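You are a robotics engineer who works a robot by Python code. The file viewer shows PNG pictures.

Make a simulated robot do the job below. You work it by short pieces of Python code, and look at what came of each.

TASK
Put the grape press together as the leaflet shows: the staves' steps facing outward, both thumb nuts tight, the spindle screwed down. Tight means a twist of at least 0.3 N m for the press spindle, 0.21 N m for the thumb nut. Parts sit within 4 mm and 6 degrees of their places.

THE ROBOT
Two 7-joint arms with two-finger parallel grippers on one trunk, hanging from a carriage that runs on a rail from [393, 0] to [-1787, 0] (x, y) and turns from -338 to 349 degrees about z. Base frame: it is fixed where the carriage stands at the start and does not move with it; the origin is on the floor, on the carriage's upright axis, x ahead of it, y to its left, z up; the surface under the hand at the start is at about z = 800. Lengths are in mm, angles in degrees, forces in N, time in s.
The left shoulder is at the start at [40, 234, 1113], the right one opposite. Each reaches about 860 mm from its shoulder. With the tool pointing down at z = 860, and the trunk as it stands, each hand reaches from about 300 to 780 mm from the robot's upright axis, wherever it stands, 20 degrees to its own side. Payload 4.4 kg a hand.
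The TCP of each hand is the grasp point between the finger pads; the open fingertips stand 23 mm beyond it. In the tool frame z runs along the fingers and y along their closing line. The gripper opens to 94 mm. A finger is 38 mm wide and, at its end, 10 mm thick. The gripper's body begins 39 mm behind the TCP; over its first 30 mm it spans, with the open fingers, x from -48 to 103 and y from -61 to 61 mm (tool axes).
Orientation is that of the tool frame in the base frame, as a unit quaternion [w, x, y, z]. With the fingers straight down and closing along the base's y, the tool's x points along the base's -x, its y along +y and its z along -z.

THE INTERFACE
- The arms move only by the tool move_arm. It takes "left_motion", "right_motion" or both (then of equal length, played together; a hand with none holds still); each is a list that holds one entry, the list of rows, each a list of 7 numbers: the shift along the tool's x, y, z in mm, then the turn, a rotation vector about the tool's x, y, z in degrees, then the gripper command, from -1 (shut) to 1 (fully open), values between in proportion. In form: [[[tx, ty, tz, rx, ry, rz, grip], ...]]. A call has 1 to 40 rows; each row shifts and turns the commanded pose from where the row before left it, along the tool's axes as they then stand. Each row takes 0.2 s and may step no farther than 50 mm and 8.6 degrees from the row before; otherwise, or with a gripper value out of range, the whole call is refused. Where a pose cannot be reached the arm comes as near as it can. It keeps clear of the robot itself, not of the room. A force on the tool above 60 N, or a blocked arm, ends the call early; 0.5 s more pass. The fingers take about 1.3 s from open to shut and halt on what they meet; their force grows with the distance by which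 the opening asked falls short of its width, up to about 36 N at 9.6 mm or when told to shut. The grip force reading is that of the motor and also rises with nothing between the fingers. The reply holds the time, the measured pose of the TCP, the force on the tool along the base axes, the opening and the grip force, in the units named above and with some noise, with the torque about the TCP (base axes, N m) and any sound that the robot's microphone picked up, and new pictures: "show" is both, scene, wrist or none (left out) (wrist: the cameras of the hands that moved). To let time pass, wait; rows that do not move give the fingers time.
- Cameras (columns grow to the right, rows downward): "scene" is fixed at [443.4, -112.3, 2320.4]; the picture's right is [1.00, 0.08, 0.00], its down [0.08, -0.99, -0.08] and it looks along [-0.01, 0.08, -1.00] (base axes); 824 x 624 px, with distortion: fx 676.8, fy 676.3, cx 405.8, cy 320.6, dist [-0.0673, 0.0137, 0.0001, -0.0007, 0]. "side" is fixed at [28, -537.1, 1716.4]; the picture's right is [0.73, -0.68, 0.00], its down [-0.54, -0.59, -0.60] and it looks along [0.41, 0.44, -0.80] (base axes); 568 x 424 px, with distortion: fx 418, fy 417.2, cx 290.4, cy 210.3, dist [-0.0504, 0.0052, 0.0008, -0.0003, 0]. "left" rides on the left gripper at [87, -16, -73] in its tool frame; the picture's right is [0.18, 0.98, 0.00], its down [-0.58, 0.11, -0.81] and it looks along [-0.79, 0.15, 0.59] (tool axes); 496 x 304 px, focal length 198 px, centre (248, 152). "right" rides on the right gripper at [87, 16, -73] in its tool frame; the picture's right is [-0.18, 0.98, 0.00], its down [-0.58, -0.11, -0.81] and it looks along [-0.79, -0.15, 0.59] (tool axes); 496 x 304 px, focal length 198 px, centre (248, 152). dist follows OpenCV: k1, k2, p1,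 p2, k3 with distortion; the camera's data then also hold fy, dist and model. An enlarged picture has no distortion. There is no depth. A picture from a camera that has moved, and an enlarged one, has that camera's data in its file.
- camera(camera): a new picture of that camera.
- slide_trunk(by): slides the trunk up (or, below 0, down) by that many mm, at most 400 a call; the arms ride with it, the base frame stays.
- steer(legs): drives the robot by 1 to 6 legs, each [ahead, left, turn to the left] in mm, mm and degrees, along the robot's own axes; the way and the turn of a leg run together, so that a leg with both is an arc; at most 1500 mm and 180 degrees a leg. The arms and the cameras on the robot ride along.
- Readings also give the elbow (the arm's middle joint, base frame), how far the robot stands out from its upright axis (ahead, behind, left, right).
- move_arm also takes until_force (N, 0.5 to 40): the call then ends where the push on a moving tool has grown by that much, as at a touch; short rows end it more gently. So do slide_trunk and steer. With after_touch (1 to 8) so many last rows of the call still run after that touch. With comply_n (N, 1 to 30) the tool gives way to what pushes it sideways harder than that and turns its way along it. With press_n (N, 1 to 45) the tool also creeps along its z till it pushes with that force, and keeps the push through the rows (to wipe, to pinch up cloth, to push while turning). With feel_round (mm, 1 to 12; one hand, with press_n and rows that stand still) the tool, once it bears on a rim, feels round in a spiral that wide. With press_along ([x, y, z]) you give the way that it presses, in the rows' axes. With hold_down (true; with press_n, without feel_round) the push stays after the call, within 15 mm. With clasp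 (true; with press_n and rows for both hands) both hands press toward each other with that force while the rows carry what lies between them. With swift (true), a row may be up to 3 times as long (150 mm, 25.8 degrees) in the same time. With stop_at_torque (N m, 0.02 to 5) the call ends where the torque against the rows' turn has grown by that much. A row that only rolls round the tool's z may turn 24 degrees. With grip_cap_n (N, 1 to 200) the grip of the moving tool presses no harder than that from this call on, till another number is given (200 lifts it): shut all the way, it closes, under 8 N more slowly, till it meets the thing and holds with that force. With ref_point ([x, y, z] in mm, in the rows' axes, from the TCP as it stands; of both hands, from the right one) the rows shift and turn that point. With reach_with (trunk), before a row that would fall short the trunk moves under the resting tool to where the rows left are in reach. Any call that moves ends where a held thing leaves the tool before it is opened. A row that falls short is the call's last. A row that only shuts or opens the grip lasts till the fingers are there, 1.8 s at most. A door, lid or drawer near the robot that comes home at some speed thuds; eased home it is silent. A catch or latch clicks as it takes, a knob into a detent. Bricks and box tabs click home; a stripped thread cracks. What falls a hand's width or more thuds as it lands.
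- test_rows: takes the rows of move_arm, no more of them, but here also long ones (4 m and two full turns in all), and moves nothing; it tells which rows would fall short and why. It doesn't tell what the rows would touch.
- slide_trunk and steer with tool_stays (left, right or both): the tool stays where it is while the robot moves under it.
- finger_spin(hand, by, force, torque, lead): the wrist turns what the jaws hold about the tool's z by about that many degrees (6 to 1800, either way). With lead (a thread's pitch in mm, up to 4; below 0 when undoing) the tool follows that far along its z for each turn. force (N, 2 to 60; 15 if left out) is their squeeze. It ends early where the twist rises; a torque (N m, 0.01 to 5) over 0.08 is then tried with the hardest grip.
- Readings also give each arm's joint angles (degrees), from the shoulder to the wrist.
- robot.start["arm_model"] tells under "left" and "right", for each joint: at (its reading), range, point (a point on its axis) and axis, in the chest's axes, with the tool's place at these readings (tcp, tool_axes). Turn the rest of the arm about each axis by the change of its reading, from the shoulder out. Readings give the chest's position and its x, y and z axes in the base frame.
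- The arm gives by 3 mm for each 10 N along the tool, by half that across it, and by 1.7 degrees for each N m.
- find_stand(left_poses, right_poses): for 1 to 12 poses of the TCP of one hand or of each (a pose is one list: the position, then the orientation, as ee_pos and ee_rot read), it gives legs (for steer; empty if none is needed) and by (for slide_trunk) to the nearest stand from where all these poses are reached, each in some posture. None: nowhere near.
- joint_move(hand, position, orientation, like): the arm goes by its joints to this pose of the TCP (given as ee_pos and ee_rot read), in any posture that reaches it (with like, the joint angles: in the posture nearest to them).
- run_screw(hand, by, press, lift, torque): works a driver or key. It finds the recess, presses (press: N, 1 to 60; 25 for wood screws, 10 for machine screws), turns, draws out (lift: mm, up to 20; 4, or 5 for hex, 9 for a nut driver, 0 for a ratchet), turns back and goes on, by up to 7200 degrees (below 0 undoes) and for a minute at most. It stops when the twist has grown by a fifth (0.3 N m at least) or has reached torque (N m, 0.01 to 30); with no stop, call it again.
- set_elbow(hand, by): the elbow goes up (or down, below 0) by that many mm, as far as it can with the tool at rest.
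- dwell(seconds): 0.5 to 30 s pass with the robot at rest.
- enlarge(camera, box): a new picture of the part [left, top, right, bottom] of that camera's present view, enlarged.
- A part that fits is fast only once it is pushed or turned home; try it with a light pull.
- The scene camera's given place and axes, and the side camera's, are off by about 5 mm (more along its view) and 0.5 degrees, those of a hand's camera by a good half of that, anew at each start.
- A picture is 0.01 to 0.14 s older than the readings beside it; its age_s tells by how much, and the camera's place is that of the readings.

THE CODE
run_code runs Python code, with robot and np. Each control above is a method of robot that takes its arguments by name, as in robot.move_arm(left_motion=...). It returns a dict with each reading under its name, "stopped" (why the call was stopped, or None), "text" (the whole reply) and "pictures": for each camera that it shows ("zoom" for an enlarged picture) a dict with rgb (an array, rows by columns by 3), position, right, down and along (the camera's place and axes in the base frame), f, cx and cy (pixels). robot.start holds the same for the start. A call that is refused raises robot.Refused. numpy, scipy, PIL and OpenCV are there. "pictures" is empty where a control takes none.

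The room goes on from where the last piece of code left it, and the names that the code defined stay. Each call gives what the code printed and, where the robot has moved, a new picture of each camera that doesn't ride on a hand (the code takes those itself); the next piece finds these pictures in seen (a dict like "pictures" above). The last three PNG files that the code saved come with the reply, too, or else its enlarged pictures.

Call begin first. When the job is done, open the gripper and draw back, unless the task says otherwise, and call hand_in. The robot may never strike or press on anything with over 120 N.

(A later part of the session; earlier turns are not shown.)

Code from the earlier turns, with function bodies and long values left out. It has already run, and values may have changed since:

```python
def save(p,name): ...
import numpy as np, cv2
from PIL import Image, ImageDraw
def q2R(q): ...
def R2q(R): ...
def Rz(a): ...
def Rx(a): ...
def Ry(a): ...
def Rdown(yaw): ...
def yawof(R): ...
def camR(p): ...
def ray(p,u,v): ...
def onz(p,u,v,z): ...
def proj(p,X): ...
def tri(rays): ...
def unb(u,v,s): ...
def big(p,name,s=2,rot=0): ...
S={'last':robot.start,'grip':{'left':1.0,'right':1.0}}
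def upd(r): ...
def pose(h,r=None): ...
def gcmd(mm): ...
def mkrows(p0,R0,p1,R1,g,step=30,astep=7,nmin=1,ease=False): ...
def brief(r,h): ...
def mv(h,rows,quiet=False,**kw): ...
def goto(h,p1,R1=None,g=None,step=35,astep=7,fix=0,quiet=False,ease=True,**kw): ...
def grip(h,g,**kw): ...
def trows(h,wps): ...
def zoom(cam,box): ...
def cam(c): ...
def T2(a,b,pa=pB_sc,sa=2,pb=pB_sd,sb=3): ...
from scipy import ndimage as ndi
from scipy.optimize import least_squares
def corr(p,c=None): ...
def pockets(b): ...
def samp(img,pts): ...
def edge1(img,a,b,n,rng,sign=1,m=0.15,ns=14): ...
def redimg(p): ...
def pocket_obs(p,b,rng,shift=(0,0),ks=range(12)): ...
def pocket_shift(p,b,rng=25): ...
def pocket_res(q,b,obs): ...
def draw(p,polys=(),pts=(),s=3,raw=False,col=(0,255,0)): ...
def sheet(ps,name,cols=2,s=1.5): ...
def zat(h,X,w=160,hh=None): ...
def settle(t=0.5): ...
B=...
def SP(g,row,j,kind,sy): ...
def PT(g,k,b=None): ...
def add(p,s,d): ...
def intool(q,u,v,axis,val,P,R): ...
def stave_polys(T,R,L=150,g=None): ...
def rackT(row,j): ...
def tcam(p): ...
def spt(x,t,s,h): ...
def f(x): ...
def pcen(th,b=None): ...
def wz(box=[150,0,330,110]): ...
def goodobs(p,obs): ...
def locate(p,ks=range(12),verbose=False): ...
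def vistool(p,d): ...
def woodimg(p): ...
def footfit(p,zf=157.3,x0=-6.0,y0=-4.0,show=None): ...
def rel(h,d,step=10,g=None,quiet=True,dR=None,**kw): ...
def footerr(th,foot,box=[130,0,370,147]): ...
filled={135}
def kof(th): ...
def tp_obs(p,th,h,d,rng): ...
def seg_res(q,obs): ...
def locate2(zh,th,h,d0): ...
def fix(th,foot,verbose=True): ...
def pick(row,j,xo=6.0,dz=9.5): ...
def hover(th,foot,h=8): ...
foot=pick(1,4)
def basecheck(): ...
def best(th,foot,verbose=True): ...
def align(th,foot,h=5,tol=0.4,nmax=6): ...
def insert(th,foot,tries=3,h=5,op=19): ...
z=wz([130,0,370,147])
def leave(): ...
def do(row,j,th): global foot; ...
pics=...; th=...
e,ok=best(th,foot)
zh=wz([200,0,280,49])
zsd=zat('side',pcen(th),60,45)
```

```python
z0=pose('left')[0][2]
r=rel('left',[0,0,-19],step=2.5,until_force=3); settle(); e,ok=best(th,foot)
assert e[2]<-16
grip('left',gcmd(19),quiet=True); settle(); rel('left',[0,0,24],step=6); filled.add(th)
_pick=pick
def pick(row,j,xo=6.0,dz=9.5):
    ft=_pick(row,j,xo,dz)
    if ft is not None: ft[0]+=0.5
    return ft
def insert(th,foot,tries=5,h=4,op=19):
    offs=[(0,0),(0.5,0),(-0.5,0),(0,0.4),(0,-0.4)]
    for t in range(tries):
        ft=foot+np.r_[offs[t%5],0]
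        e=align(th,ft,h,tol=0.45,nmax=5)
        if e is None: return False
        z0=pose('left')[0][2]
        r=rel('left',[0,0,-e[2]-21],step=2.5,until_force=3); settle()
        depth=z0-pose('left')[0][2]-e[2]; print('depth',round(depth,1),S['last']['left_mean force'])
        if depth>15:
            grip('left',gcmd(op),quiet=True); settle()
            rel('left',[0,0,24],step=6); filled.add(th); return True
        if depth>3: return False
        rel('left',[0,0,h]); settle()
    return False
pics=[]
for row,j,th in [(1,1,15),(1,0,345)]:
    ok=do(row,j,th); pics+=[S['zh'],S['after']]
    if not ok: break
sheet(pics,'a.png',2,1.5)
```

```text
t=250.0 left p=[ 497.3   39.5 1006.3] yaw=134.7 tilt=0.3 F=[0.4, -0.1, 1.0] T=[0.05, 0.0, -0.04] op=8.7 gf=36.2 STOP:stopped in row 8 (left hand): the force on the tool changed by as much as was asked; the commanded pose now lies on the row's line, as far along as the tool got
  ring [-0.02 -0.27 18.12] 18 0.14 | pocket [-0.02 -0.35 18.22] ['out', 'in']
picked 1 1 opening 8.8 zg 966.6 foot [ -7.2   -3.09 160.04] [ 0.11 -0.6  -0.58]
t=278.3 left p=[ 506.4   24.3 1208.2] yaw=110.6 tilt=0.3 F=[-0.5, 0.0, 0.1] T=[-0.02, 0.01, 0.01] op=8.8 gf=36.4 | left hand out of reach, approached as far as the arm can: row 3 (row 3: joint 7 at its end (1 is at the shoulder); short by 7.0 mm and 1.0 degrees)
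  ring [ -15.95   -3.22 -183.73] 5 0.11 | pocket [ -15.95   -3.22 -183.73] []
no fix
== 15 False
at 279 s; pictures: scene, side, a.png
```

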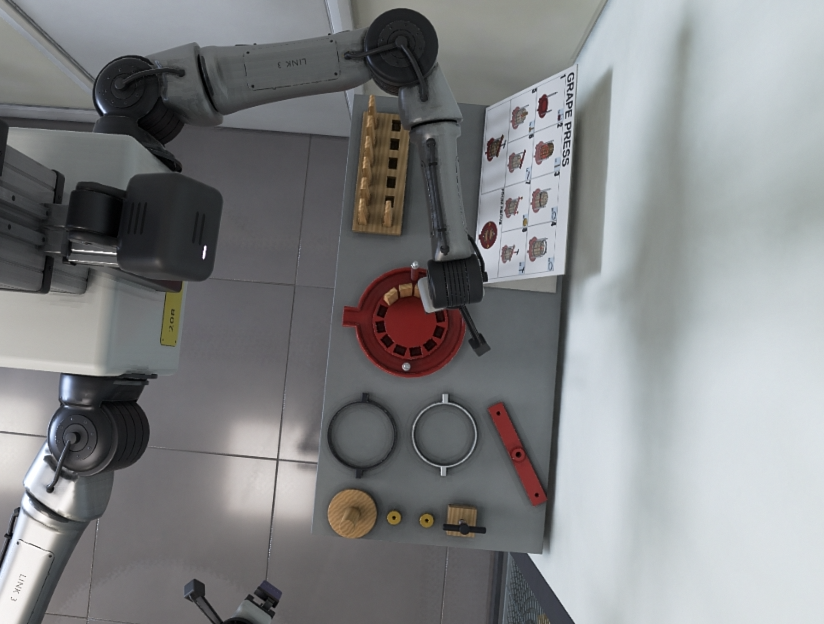

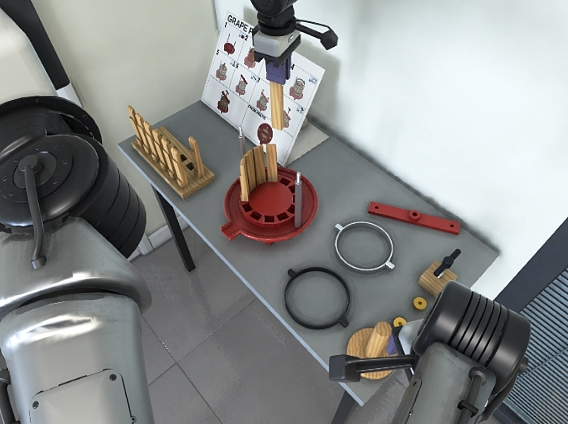

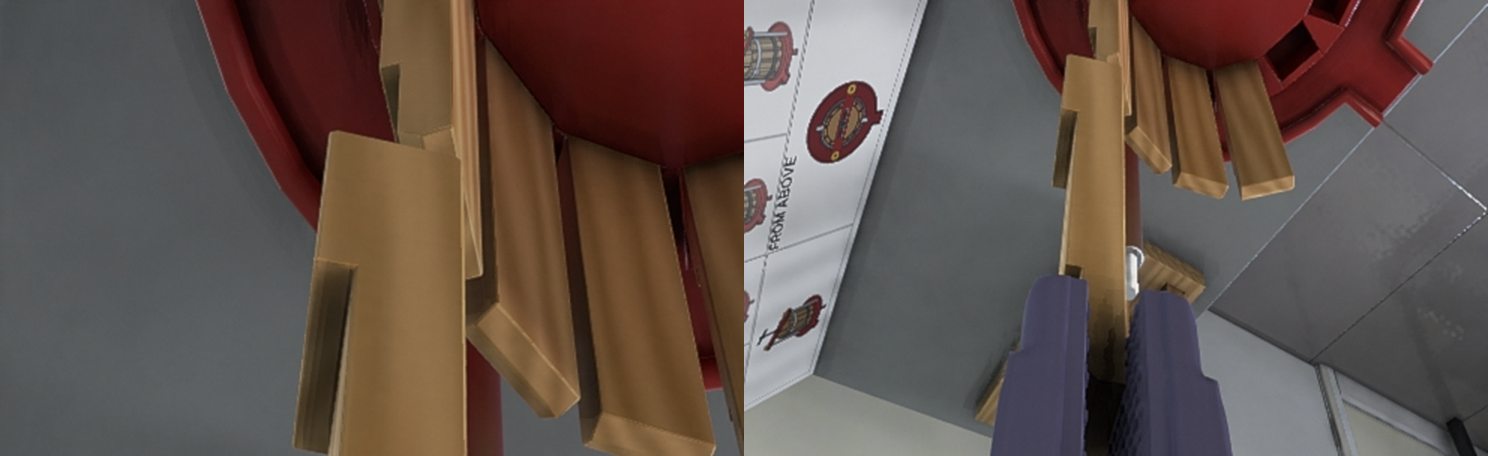

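```python
r=settle(); print(r['text'])
Rt=Rdown(105+B[3]); Pt=pcen(15)+[0,0,8]-Rt@foot; print(Pt)
P,R=pose('left')
print(trows('left',[([Pt[0],Pt[1],1185],113),(Pt,113),(Pt,Rt)]))
print(trows('left',[([Pt[0],Pt[1],1185],113),([Pt[0],Pt[1],1185],Rt)]))
```

```text
t: 279.9
left_ee_pos: [506.5, 24.2, 1208.3]
left_ee_rot: [-0.003, 0.822, -0.569, 0.0]
left_force: [-0.1, 0.4, -1.0]
left_mean force: [-0.15, -0.01, -0.46]
left_wrist_torque: [0.01, 0.03, 0.02]
left_opening: 8.8
left_finger_force: 36.2
left_joint angles: [93.1, 19.2, -101.3, 96.7, 91.5, -79.7, -172.3]
left_elbow: [400.3, 328.3, 1429.1]
right_ee_pos: [230.5, -539.0, 1199.3]
right_ee_rot: [0.001, 0.257, 0.966, 0.001]
right_force: [0.0, -0.5, -0.4]
right_mean force: [0.06, -0.27, 0.09]
right_wrist_torque: [0.02, 0.02, 0.06]
right_opening: 93.7
right_finger_force: 0.0
right_joint angles: [97.2, 115.7, -104.5, 128.6, 82.4, -85.6, 43.4]
right_elbow: [-95.6, -582.2, 1390.4]
trunk travel left (down, up): [-551.0, 219.0]
robot x, y, heading: [0.8, 2.2, -0.1]
stands out: [577.0, 158.0, 396.0, 650.0]
chest position: [0.3, 0.2, 1415.1]
chest axes: [[1.0, 0.0, 0.0], [0.0, 1.0, 0.0], [0.0, 0.0, 1.0]]
[ 509.64   11.17 1033.37]
left hand would fall short: row 4 (row 4: joint 7 at its end (1 is at the shoulder); short by 0.0 mm and 7.0 degrees; another posture of the arm reaches the last pose; with reach_with the robot looks for a place from which the rows are in reach)
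left hand would fall short: row 2 (row 2: joint 7 at its end (1 is at the shoulder); short by 0.0 mm and 6.0 degrees; another posture of the arm reaches the last pose; with reach_with the robot looks for a place from which the rows are in reach)
at 280 s; pictures: scene, side
```

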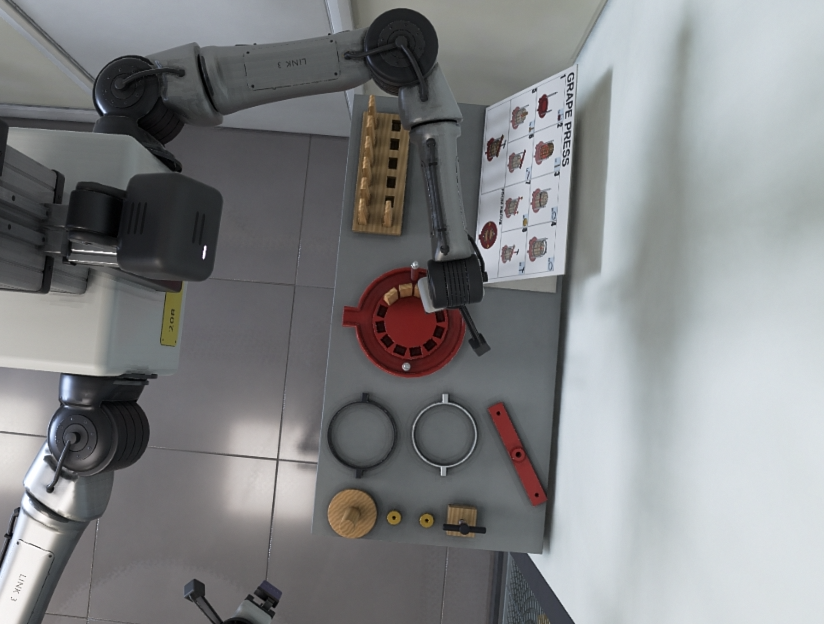

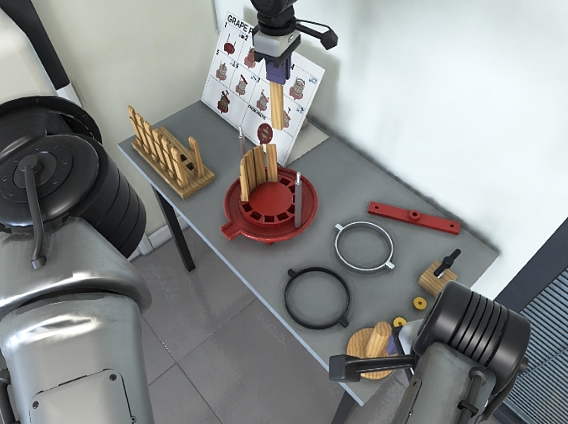

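```python
Pu=[Pt[0],Pt[1],1228]
for y in (-180,-90,0,85): r=goto('left',Pu,y,quiet=True,ease=False,astep=8)
brief(r,'left'); print(r['left_joint angles'],r['left_elbow'])
r=upd(robot.set_elbow(hand='left',by=220)); brief(r,'left'); print(r['left_joint angles'],r['left_elbow'])
print(trows('left',[(Pu,Rt),([Pt[0],Pt[1],1130],Rt),(Pt,Rt),(Pt-[0,0,28],Rt)]))
```

```text
t=290.3 left p=[ 507.3   10.6 1228.6] yaw=84.7 tilt=0.4 F=[-0.4, 0.3, -1.7] T=[-0.03, 0.0, -0.02] op=8.8 gf=35.9
[102.8, 15.3, -110.9, 95.3, 101.1, -71.5, 160.8] [402.0, 305.7, 1489.0]
t=291.8 left p=[ 509.    10.8 1227.8] yaw=84.6 tilt=0.2 F=[-0.6, 0.1, -1.8] T=[0.0, 0.03, -0.02] op=8.8 gf=36.1
[126.5, -3.7, -146.2, 95.2, 141.7, -41.9, 139.2] [356.1, 192.0, 1614.8]
every row is in reach
at 292 s; pictures: scene, side
```

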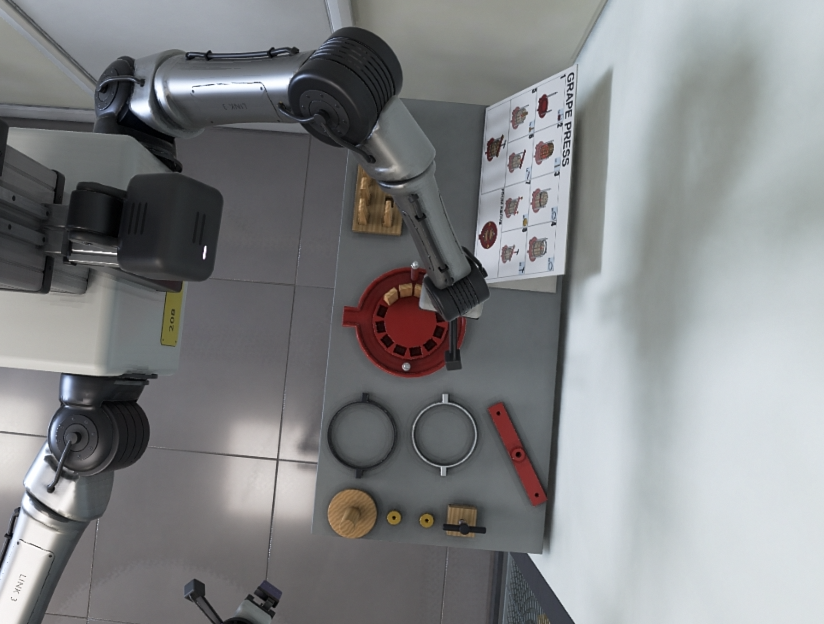

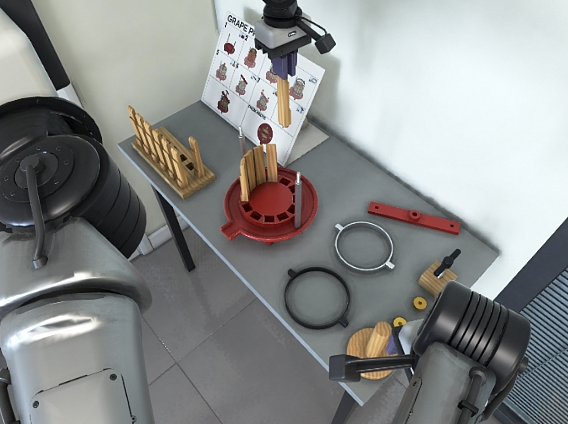

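```python
off=Rt@np.array([2,-1,0])
r=goto('left',np.array(Pu)+off,Rt); print(r['left_joint angles'])
r=goto('left',np.r_[Pt[:2],1180]+off,Rt); print(r['left_joint angles'])
r=goto('left',Pt+off+[0,0,12],Rt,step=20); print(r['left_joint angles'])
r=goto('left',Pt,Rt,step=6,ease=False,until_force=4); settle()
th=15; ok=insert(th,foot); print(ok); settle()
sheet([S['zh'],wz([130,0,370,147])],'a.png',2,1.5)
```

```text
t=293.3 left p=[ 511.5    9.4 1227.6] yaw=105.0 tilt=0.3 F=[-0.3, 0.3, -0.4] T=[0.01, 0.03, 0.01] op=8.8 gf=35.7
[123.3, 0.2, -141.0, 94.5, 133.6, -46.4, 164.7]
t=294.5 left p=[ 511.3    9.7 1180.7] yaw=105.0 tilt=0.3 F=[0.4, -0.4, -1.2] T=[0.0, -0.03, -0.01] op=8.8 gf=35.8
[118.5, -1.8, -143.4, 93.2, 130.6, -42.6, 166.7]
t=296.9 left p=[ 512.1   11.4 1045.8] yaw=104.8 tilt=0.2 F=[-0.5, 0.5, -0.3] T=[0.02, 0.03, -0.02] op=8.8 gf=36.0
[101.0, -4.4, -147.0, 83.9, 118.5, -36.3, 172.3]
t=297.7 left p=[ 511.1    8.  1036.5] yaw=104.8 tilt=0.2 F=[-0.4, 0.1, 0.7] T=[0.01, 0.04, 0.02] op=8.8 gf=35.9 | left hand out of reach, approached as far as the arm can: row 3 (row 3: joint 3, 7 at its end (1 is at the shoulder); short by 5.0 mm and 1.0 degrees)
  ring [  1.35   0.38 -12.2 ] 12 0.06 | pocket [  1.49   0.38 -12.2 ] ['n1', 'n2']
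  ring [-1.19 -0.17 -4.24] 12 0.05 | pocket [-1.03 -0.17 -4.24] ['n1', 'n2']
  ring [ 0.41 -0.2  -4.26] 13 0.06 | pocket [ 0.31 -0.2  -4.26] ['n1', 'n2']
  ring [ 0.42 -0.22 -4.28] 13 0.06 | pocket [ 0.33 -0.22 -4.28] ['n1', 'n2']
  ring [ 0.38 -0.2  -4.23] 13 0.04 | pocket [ 0.29 -0.2  -4.23] ['n1', 'n2']
t=305.0 left p=[ 511.1   10.1 1007.7] yaw=104.4 tilt=0.4 F=[-1.3, 1.0, 0.9] T=[0.01, 0.02, -0.04] op=8.8 gf=36.2 STOP:stopped in row 11 (left hand): the force on the tool changed by as much as was asked; the commanded pose now lies on the row's line, as far along as the tool got
depth 16.3 [0.06, 0.42, 0.37]
True
at 309 s; pictures: scene, side, a.png
```

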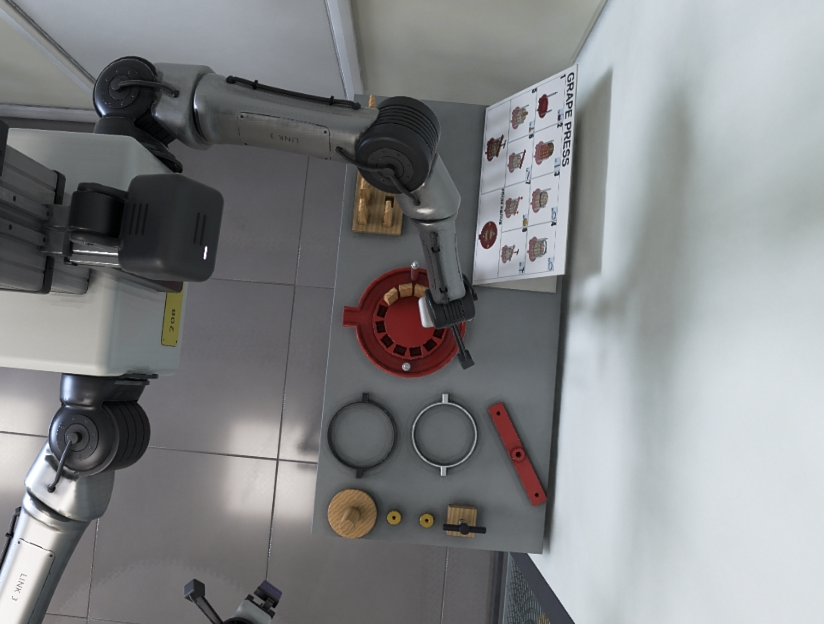

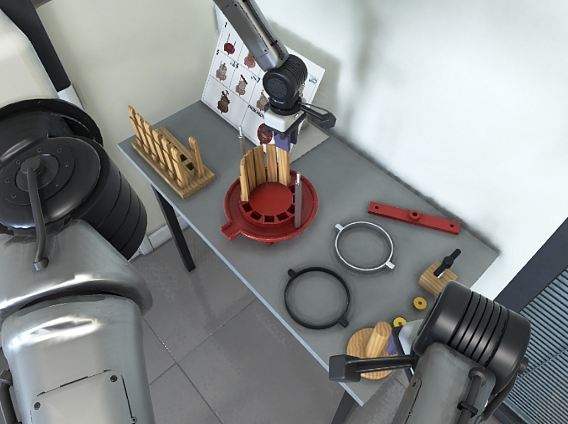

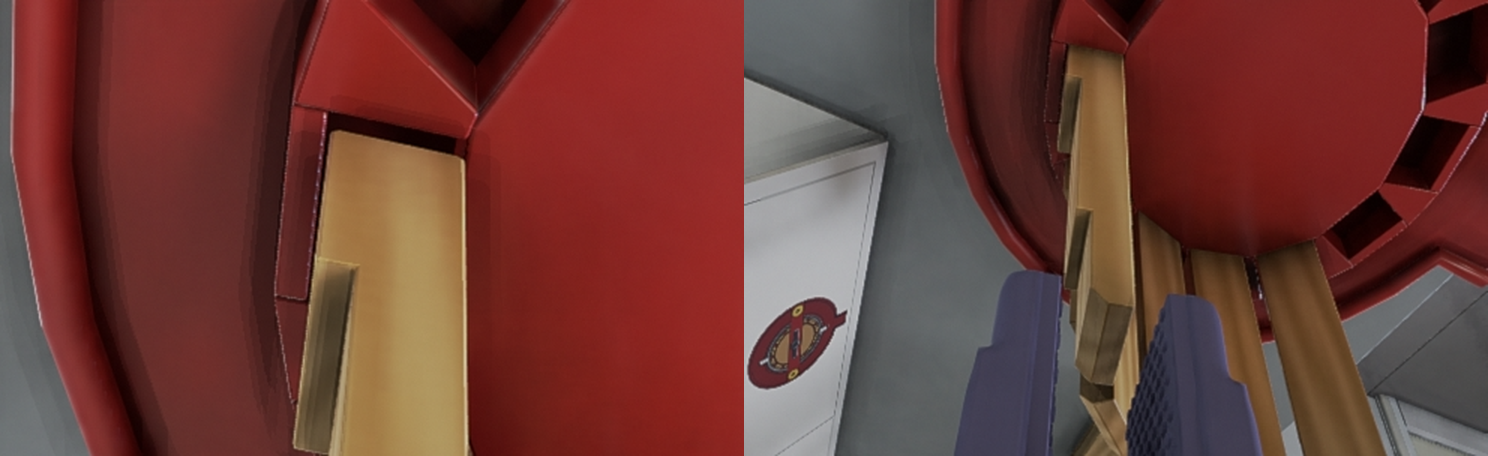

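```python
def leave():
    P,R=pose('left'); rel('left',[0,0,1130-P[2]],step=25)
    y=yawof(R); j7=S['last']['left_joint angles'][6]
    if j7<0 and y>0: y-=360
    goto('left',[450,130,1130],-90+(y+90)*0.5,quiet=True)
    goto('left',[430,230,1130],-90,quiet=True)
def hover(th,foot,h=9,off=(2,-1,0)):
    yaw=th+90
    while yaw>80: yaw-=360
    Rt=Rdown(yaw+B[3]); Pt=pcen(th)+[0,0,h]-Rt@foot; off=Rt@np.array(off,float); y0=-90
    wp=[([470,190,1228],y0+(yaw-y0)*0.4),(np.r_[Pt[:2],1228]+off,Rt),(np.r_[Pt[:2],1185]+off,Rt),(Pt+off+[0,0,12],Rt),(Pt-[0,0,30],Rt)]
    t=trows('left',wp)
    if 'every row' not in t: print(t); return {'stopped':'reach'}
    for (P,R),st in zip(wp[:4],(35,35,35,22)):
        r=goto('left',P,R,step=st,quiet=True)
        if r['stopped'] or 'short' in r['text']: print(r['text']); return {'stopped':'x'}
    r=goto('left',Pt,Rt,step=6,ease=False,until_force=4); settle(); return r
def tp_obs(p,th,h,d,rng):
    pp=dict(p); pp['position']=np.array(p['position'])+d; q=corr(pp); c=pockets(B)[kof(th)]; c2=pockets(B)[kof(th-30)]; img=redimg(p); out=[]
    ell=max(1.8,0.0+0.33*h); t=(c[3]-c[0])/np.linalg.norm(c[3]-c[0]); cen=proj(q,c.mean(0))[0]; cen2=proj(q,c2.mean(0))[0]
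    e_=(c[1]-c[0])
    L=[('n1',c[0]+0.1*e_,c[0]+0.5*e_,cen),('n2',c[0]+0.5*e_,c[0]+0.9*e_,cen),('out',c[1]+0.6*t,c[1]+ell*t,cen),('in',c[0]+0.6*t,c[0]+ell*t,cen)]
    if (th-30)%360 not in filled:
        L+=[('nxf',c2[3]+0.08*(c2[2]-c2[3]),c2[3]+0.4*(c2[2]-c2[3]),cen2),('nxi',c2[3]+0.06*(c2[0]-c2[3]),c2[3]+0.25*(c2[0]-c2[3]),cen2)]
    for nm,A_,B_,ce in L:
        a,b=proj(q,[A_,B_]); n=np.array([b[1]-a[1],a[0]-b[0]]); n/=np.linalg.norm(n)
        if n@((a+b)/2-ce)<0: n=-n
        e=edge1(img,a,b,n,rng,m=0.0,ns=8)
        if e and e[1]>3 and (nm in('out','in','nxf','nxi') or goodobs(p,[(0,0,e[0],n)])): out.append((nm,A_,B_,e[0],n))
    return out
leave(); foot=pick(1,0); th=345; r=hover(th,foot)
if not r['stopped']:
    e1,n,e2,nm,Rv=fix(th,foot)
    zh=S['zh']; d,_,_=locate(S['z'],ks=[k for k in range(12) if (15+30*k) not in filled and k!=kof(th)])
    o=tp_obs(zh,th,e1[2],d,5); qq=dict(zh); qq['position']=zh['position']+d
    print([x[0] for x in o],seg_res(corr(qq),o))
    im=draw(qq,pockets(B),s=3); dr=ImageDraw.Draw(im)
    for x in o: u,v=(x[3]+0.5)*3-0.5; dr.ellipse([u-3,v-3,u+3,v+3],fill=(0,255,255))
    im.save('a.png')
```

```text
picked 1 0 opening 8.8 zg 966.3 foot [ -7.49  -4.2  159.89] [ 0.14 -0.77 -0.73]
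t=338.6 left p=[ 505.2  -21.6 1034.8] yaw=74.8 tilt=0.6 F=[0.4, -0.7, -1.2] T=[0.0, -0.01, -0.02] op=8.8 gf=35.8
  ring [-0.97  1.86 -9.2 ] 7 0.11 | pocket [-0.63  1.47 -9.22] ['n1', 'n2', 'out', 'nxf', 'nxi']
['n1', 'n2', 'out', 'in', 'nxf', 'nxi'] [-1.44 -1.35 -2.09 -4.61  1.22  2.67]
at 339 s; pictures: scene, side, a.png
```

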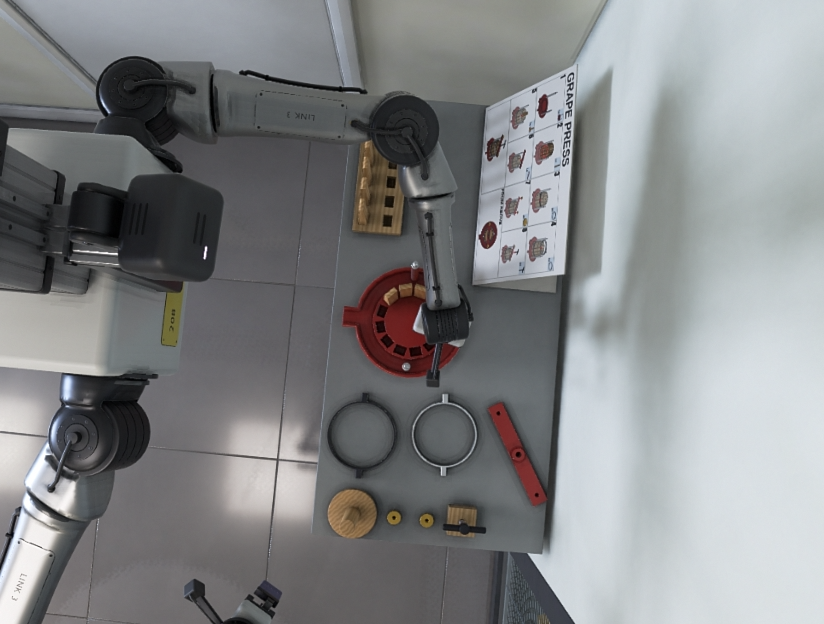

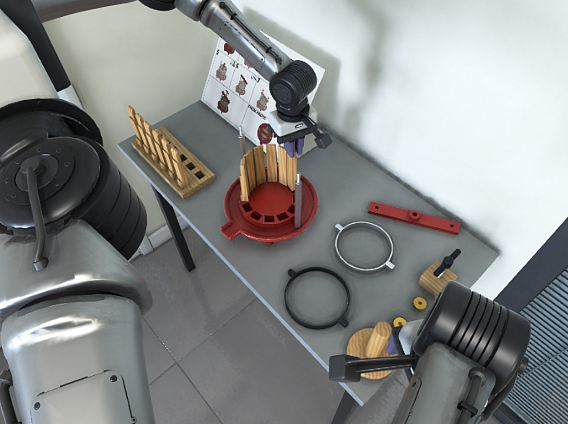

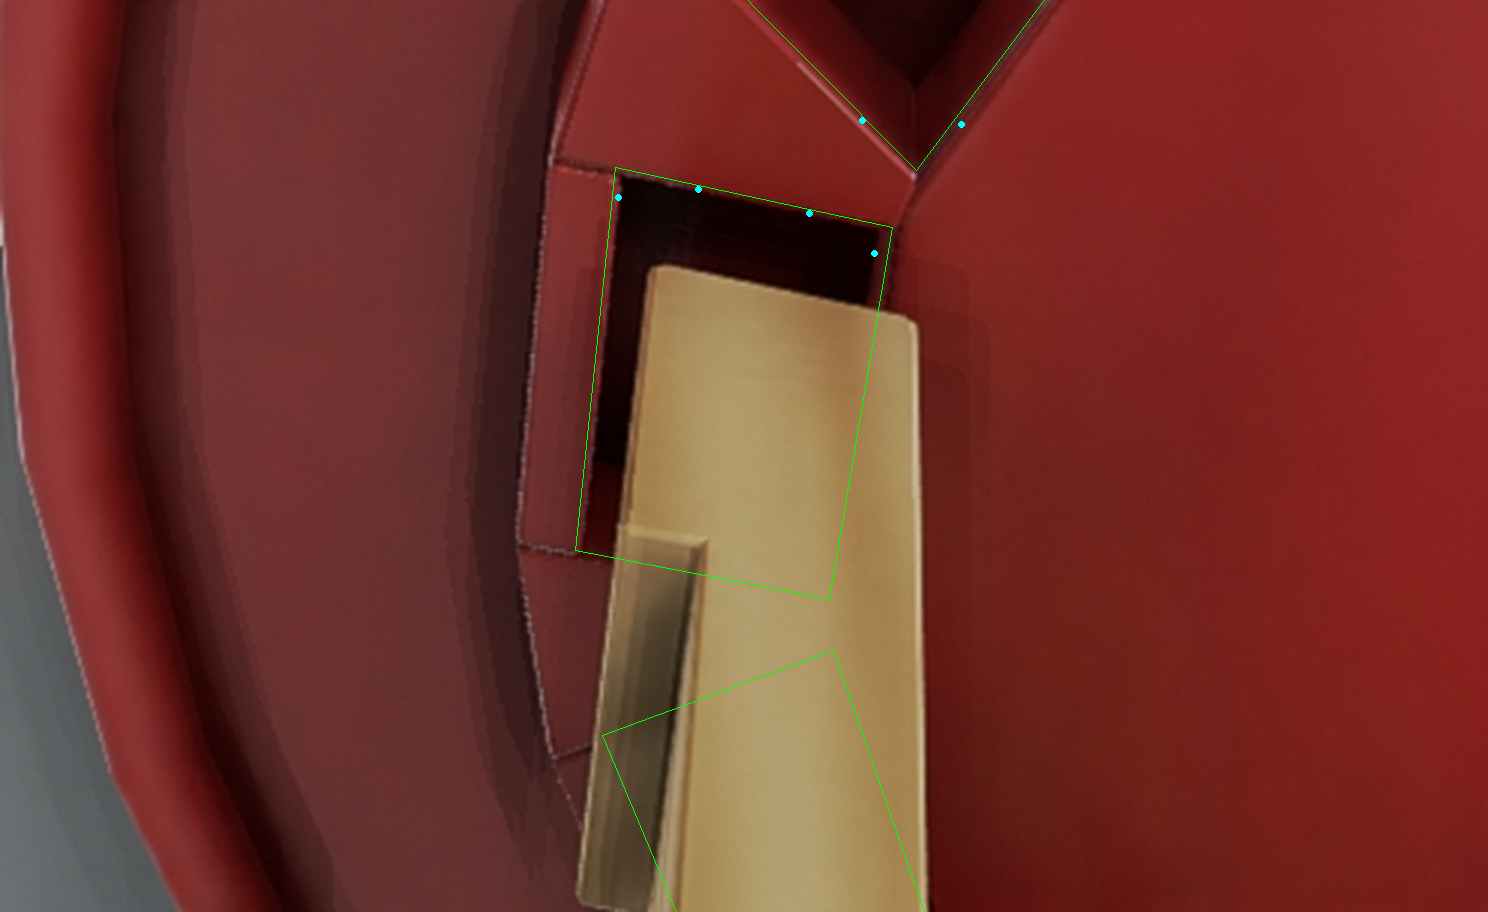

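```python
def tsegs(th,h):
    c=pockets(B)[kof(th)]; c2=pockets(B)[kof(th-30)]; ell=max(2.0,0.33*h); t=(c[3]-c[0])/np.linalg.norm(c[3]-c[0]); e_=c[1]-c[0]
    L=[('n1',c[0]+0.1*e_,c[0]+0.5*e_,c.mean(0)),('n2',c[0]+0.5*e_,c[0]+0.93*e_,c.mean(0)),('out',c[1]+0.5*t,c[1]+ell*t,c.mean(0))]
    if (th-30)%360 not in filled:
        L+=[('nxf',c2[3]+0.08*(c2[2]-c2[3]),c2[3]+0.4*(c2[2]-c2[3]),c2.mean(0)),('nxi',c2[3]+0.06*(c2[0]-c2[3]),c2[3]+0.25*(c2[0]-c2[3]),c2.mean(0))]
    return L
def locate3(zh,th,h,dz=0.,R=5.5):
    q=corr(zh); q['position']=q['position']+[0,0,dz]; img=redimg(zh); L=tsegs(th,h); H,W=img.shape
    a_=zh['rgb'].astype(float); wood=((a_[...,1]-a_[...,2])>0.16*a_[...,0]+6)&(a_[...,1]>0.5*a_[...,0]); wood=ndi.binary_dilation(wood,iterations=1).astype(float)
    gs=np.arange(-R,R+.01,0.25); D=np.array([[x,y,0] for x in gs for y in gs]); sc=np.zeros(len(D))
    for nm,A_,B_,ce in L:
        a,b,cc=proj(q,[A_,B_,ce]); n=np.array([b[1]-a[1],a[0]-b[0]]); n/=np.linalg.norm(n); n=n if n@((a+b)/2-cc)>0 else -n
        s=np.zeros(len(D))
        for t in np.linspace(0,1,5):
            U=proj(q,A_+(B_-A_)*t-D); o=samp(img,U+1.8*n); i=samp(img,U-1.8*n)
            s+=np.clip((o-i)/(o+i+15),-0.5,0.5)*(samp(wood,U+1.8*n)<0.3)
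        sc+=s/5*(1.5 if nm=='out' else 1)
    d=D[sc.argmax()].copy()
    for rng in (3,):
        qq=dict(q); qq['position']=q['position']+d; o=[]
        for nm,A_,B_,ce in L:
            a,b,cc=proj(qq,[A_,B_,ce]); n=np.array([b[1]-a[1],a[0]-b[0]]); n/=np.linalg.norm(n); n=n if n@((a+b)/2-cc)>0 else -n
            e=edge1(img,a,b,n,rng,m=0.0,ns=8)
            if e and e[1]>2.5: o.append((nm,A_,B_,e[0],n))
        d0=d.copy()
        def f(x):
            qq=dict(q); qq['position']=q['position']+np.r_[x,0]; return np.r_[seg_res(qq,o),(x-d0[:2])*0.2]
        s=least_squares(f,d[:2],loss='soft_l1',f_scale=0.7); d=np.r_[s.x,0]
    return d+[0,0,dz],[x[0] for x in o],float(np.abs(s.fun).max()),float(sc.max())
def best(th,foot,verbose=True):
    zh=wz([190,0,290,61]); S['zh']=zh
    Pc,Rv=vistool(zh,np.zeros(3)); dz=0.5*(pose('left')[0][2]-Pc[2]); h=(Pc+Rv@foot)[2]+dz-B[2]
    d,nm,res,sc=locate3(zh,th,h,dz); e=Pc+d+Rv@foot-pcen(th); S['d']=d
    if verbose: print('  local',Rv.T@e,nm,round(res,2),round(sc,2))
    return e,(('n1' in nm or 'n2' in nm) and len(nm)>=3 and res<2.0 and (('out' in nm) or ('nxi' in nm)))
e,ok=best(th,foot); print(ok)
if ok: print(insert(th,foot,h=6))
settle(); sheet([S['zh'],wz([130,0,370,147])],'a.png',2,1.5)
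```

```text
local [-0.73  1.46 -9.  ] ['n1', 'n2', 'out', 'nxf', 'nxi'] 0.88 2.13
True
  local [-0.72  1.46 -9.  ] ['n1', 'n2', 'out', 'nxf', 'nxi'] 0.88 2.13
  local [ 0.05  0.19 -5.75] ['n1', 'n2', 'out', 'nxf', 'nxi'] 0.71 2.15
t=343.1 left p=[ 506.1  -21.2 1006.5] yaw=74.8 tilt=0.6 F=[-0.3, 0.3, 0.5] T=[0.01, -0.04, 0.01] op=8.8 gf=35.7 STOP:stopped in row 11 (left hand): the force on the tool changed by as much as was asked; the commanded pose now lies on the row's line, as far along as the tool got
depth 19.4 [-0.29, -0.03, 0.65]
True
at 347 s; pictures: scene, side, a.png
```

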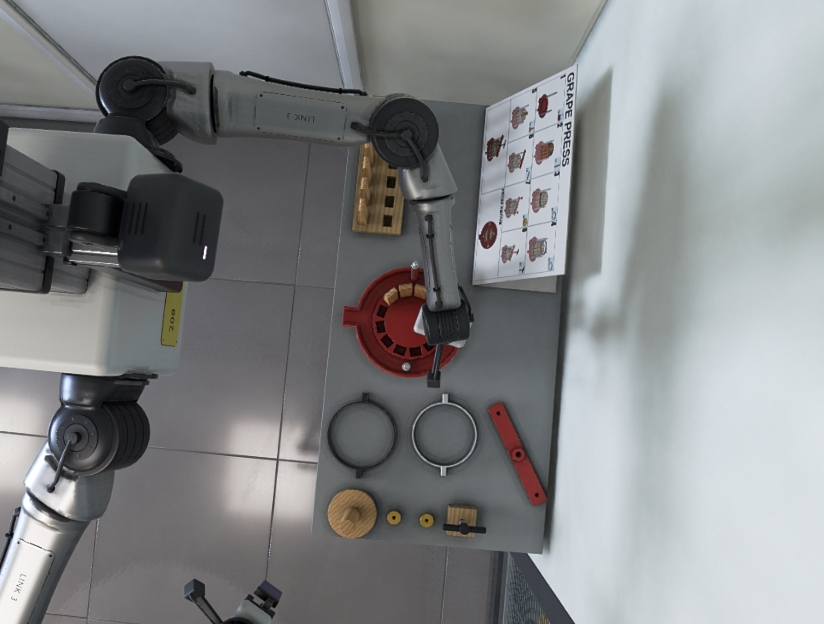

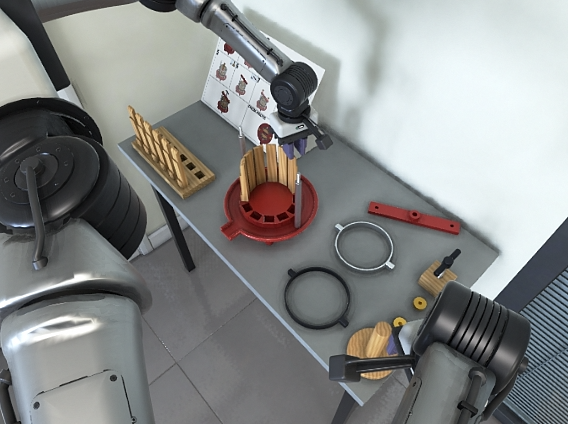

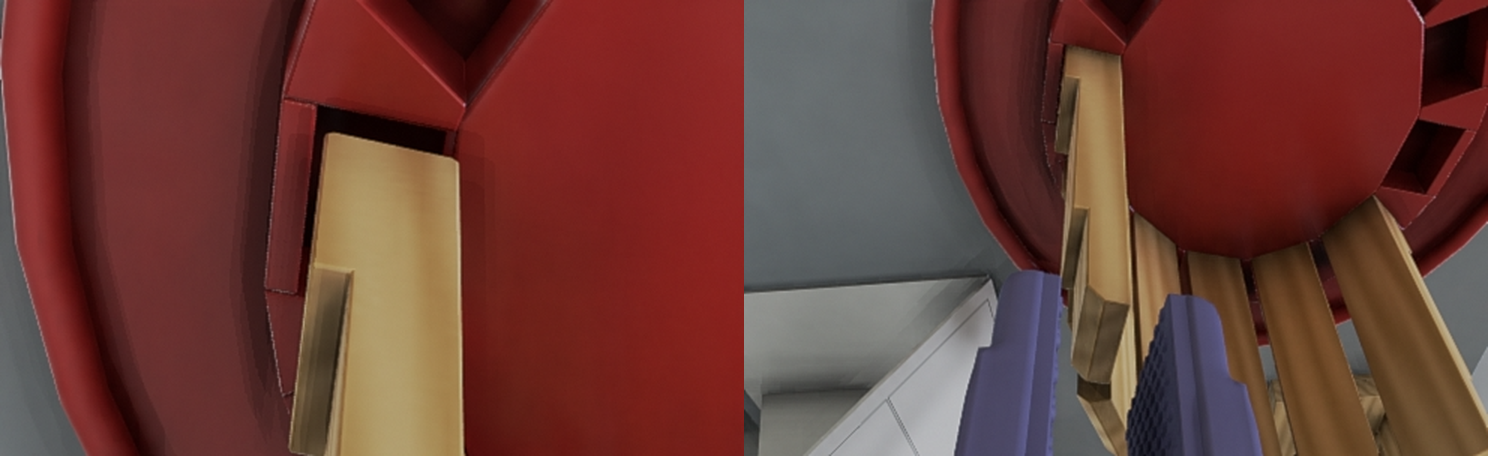

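```python
leave(); foot=pick(0,5); th=315; r=hover(th,foot,h=14)
if not r['stopped']:
    e1,n,e2,nm,Rv=fix(th,foot)
    d,_,_=locate(S['z'],ks=[k for k in range(12) if (15+30*k) not in filled and k!=kof(th)])
    qq=dict(S['zh']); qq['position']=qq['position']+d
    draw(qq,pockets(B),s=3).save('a.png')
    qq=dict(S['z']); qq['position']=qq['position']+d
    draw(qq,pockets(B),s=3).save('b.png')
```

```text
picked 0 5 opening 8.9 zg 965.4 foot [ -4.89  -3.23 159.44] [ 0.11 -0.57 -0.55]
t=376.6 left p=[ 487.   -47.3 1039.6] yaw=44.8 tilt=0.5 F=[0.9, 0.0, 1.2] T=[-0.01, 0.01, 0.03] op=8.9 gf=36.0
  ring [ -0.13   0.53 -13.73] 2 0.01 | pocket [ -0.13  -0.22 -13.72] ['out']
at 377 s; pictures: scene, side, a.png, b.png
```

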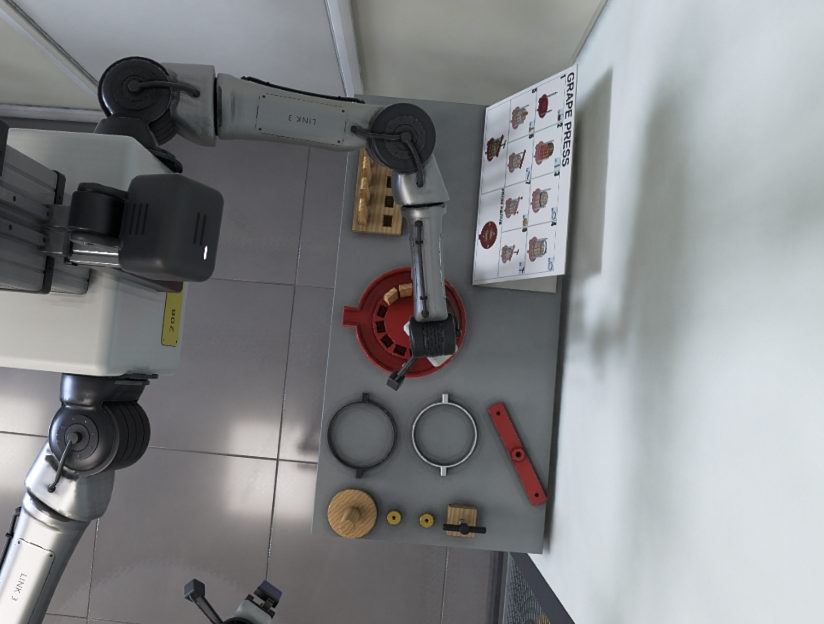

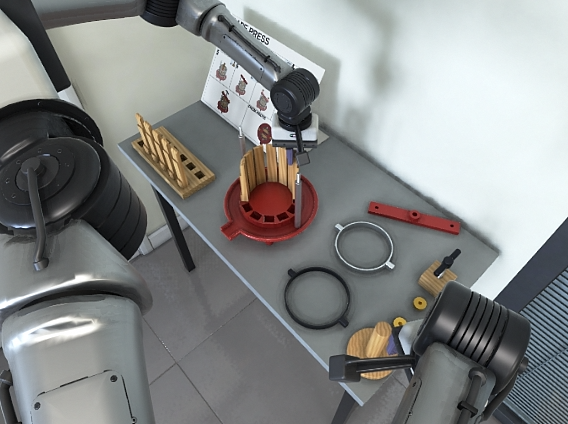

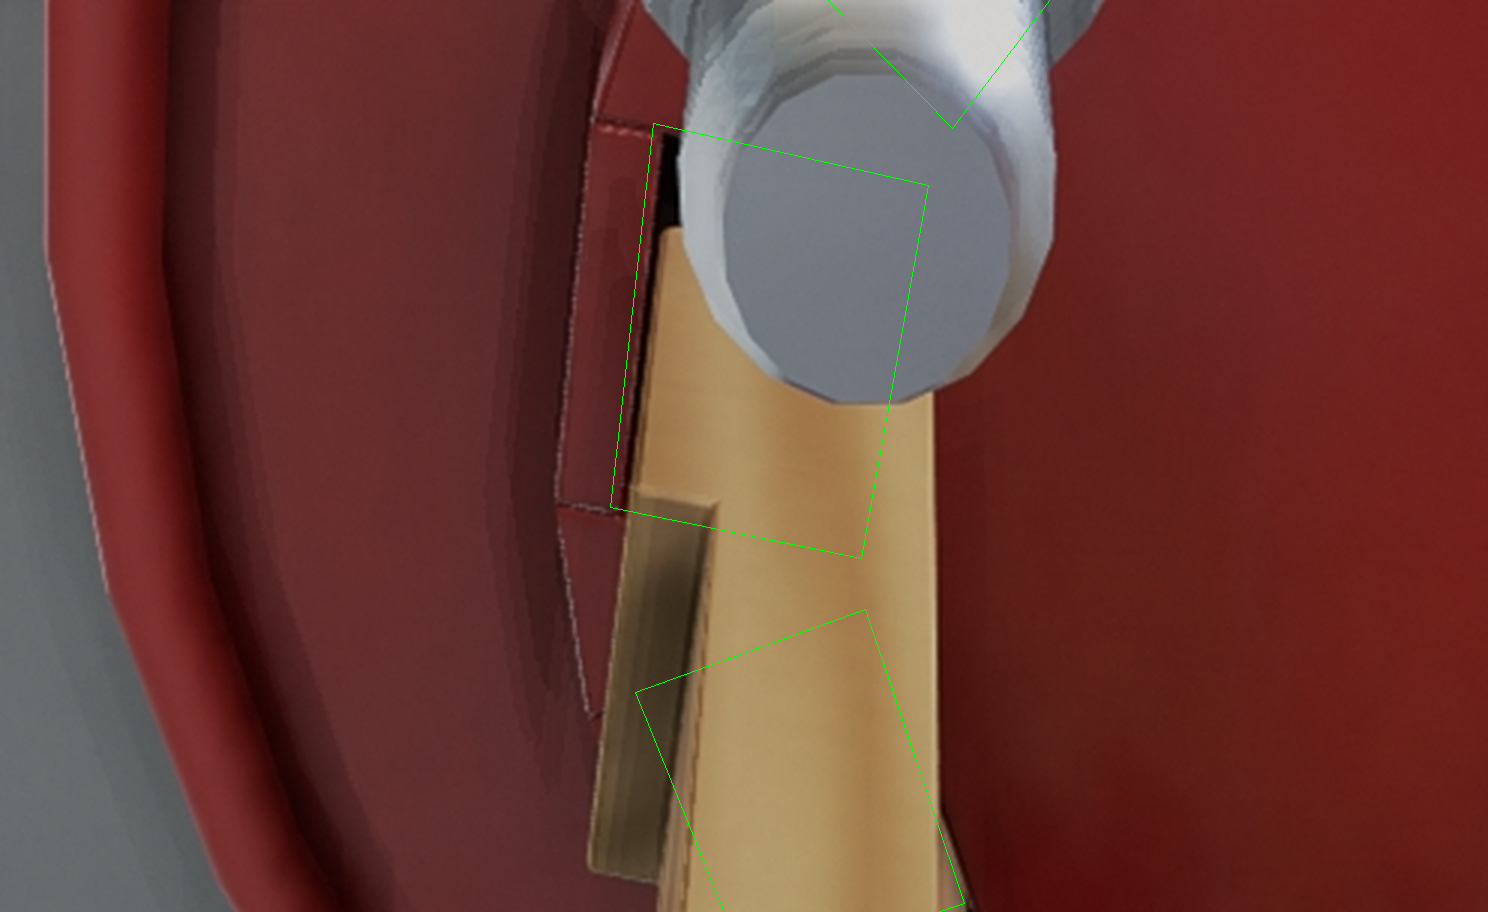

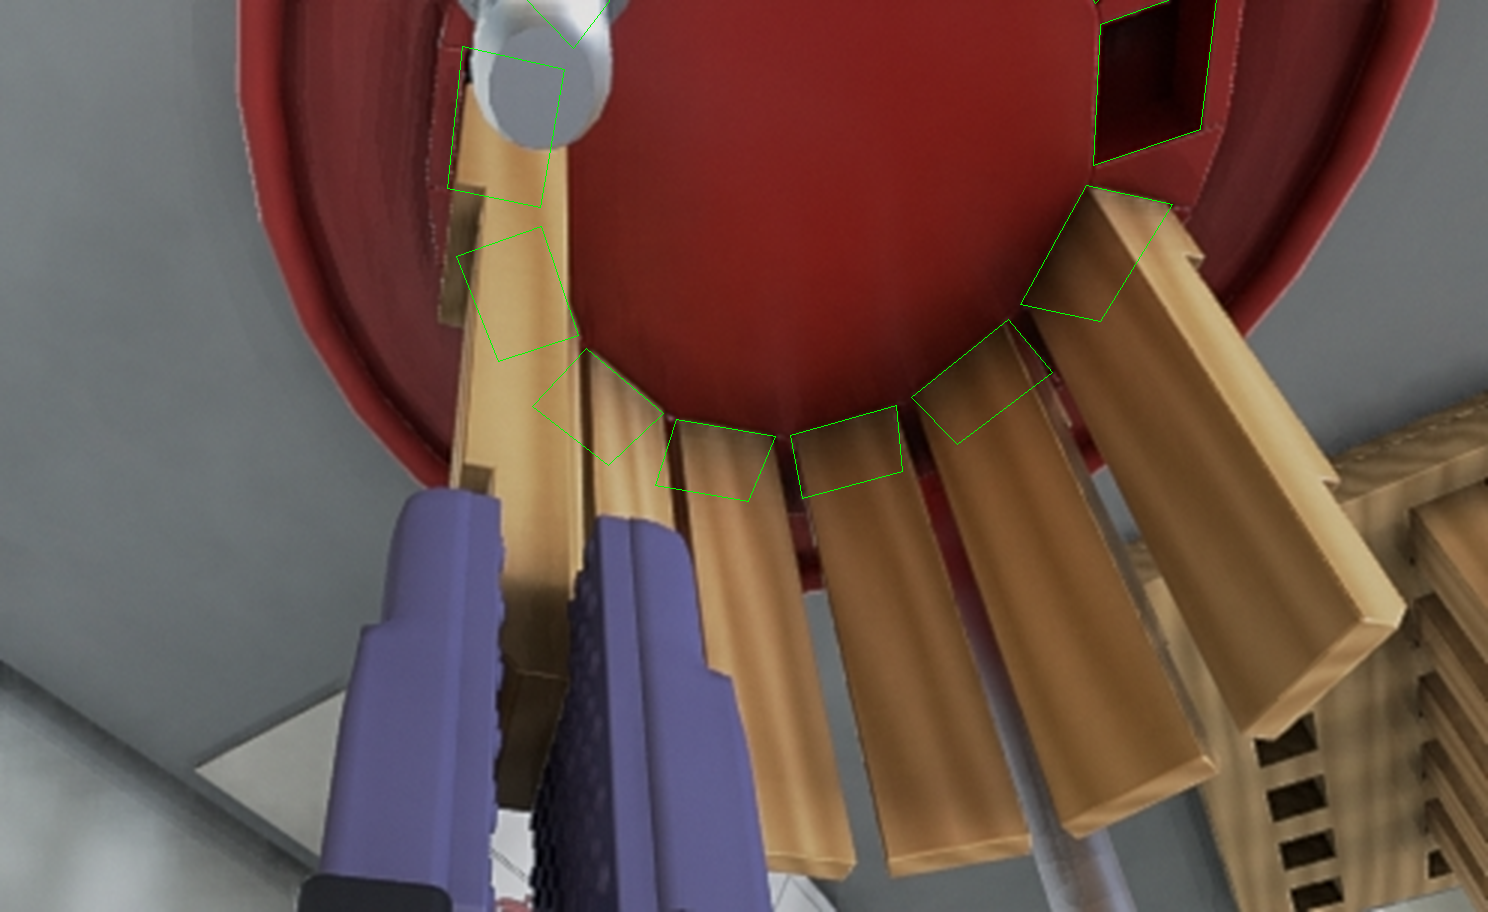

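```python
def cornererr(zh,uv,s,th,foot):
    q=corr(zh); Pc,Rv=vistool(zh,np.zeros(3)); dz=0.5*(pose('left')[0][2]-Pc[2]); q['position']=q['position']+[0,0,dz]
    X=onz(q,*unb(*uv,s),B[2]); c=pockets(B)[kof(th)][1]; d=c-X; d[2]=dz
    e=Pc+d+Rv@foot-pcen(th); print('corner err',Rv.T@e); return e
e=cornererr(S['zh'],(663,133),3,th,foot)
z0=pose('left')[0][2]; h=e[2]
rel('left',[-e[0],-e[1],-(h-4)],step=2.5); settle()
zh=wz([190,0,290,61]); big(zh,'a.png',3)
r=rel('left',[0,0,-25],step=2.5,until_force=3); settle()
depth=z0-pose('left')[0][2]-h; print(depth)
big(wz([190,0,290,61]),'b.png',3)
```

```text
corner err [  0.34  -0.21 -13.89]
t=381.3 left p=[ 487.8  -45.9 1006.4] yaw=44.8 tilt=0.4 F=[-0.1, 0.1, 0.3] T=[0.04, 0.03, 0.02] op=8.9 gf=36.5 STOP:stopped in row 10 (left hand): the force on the tool changed by as much as was asked; the commanded pose now lies on the row's line, as far along as the tool got
19.008570639036407
at 382 s; pictures: scene, side, a.png, b.png
```

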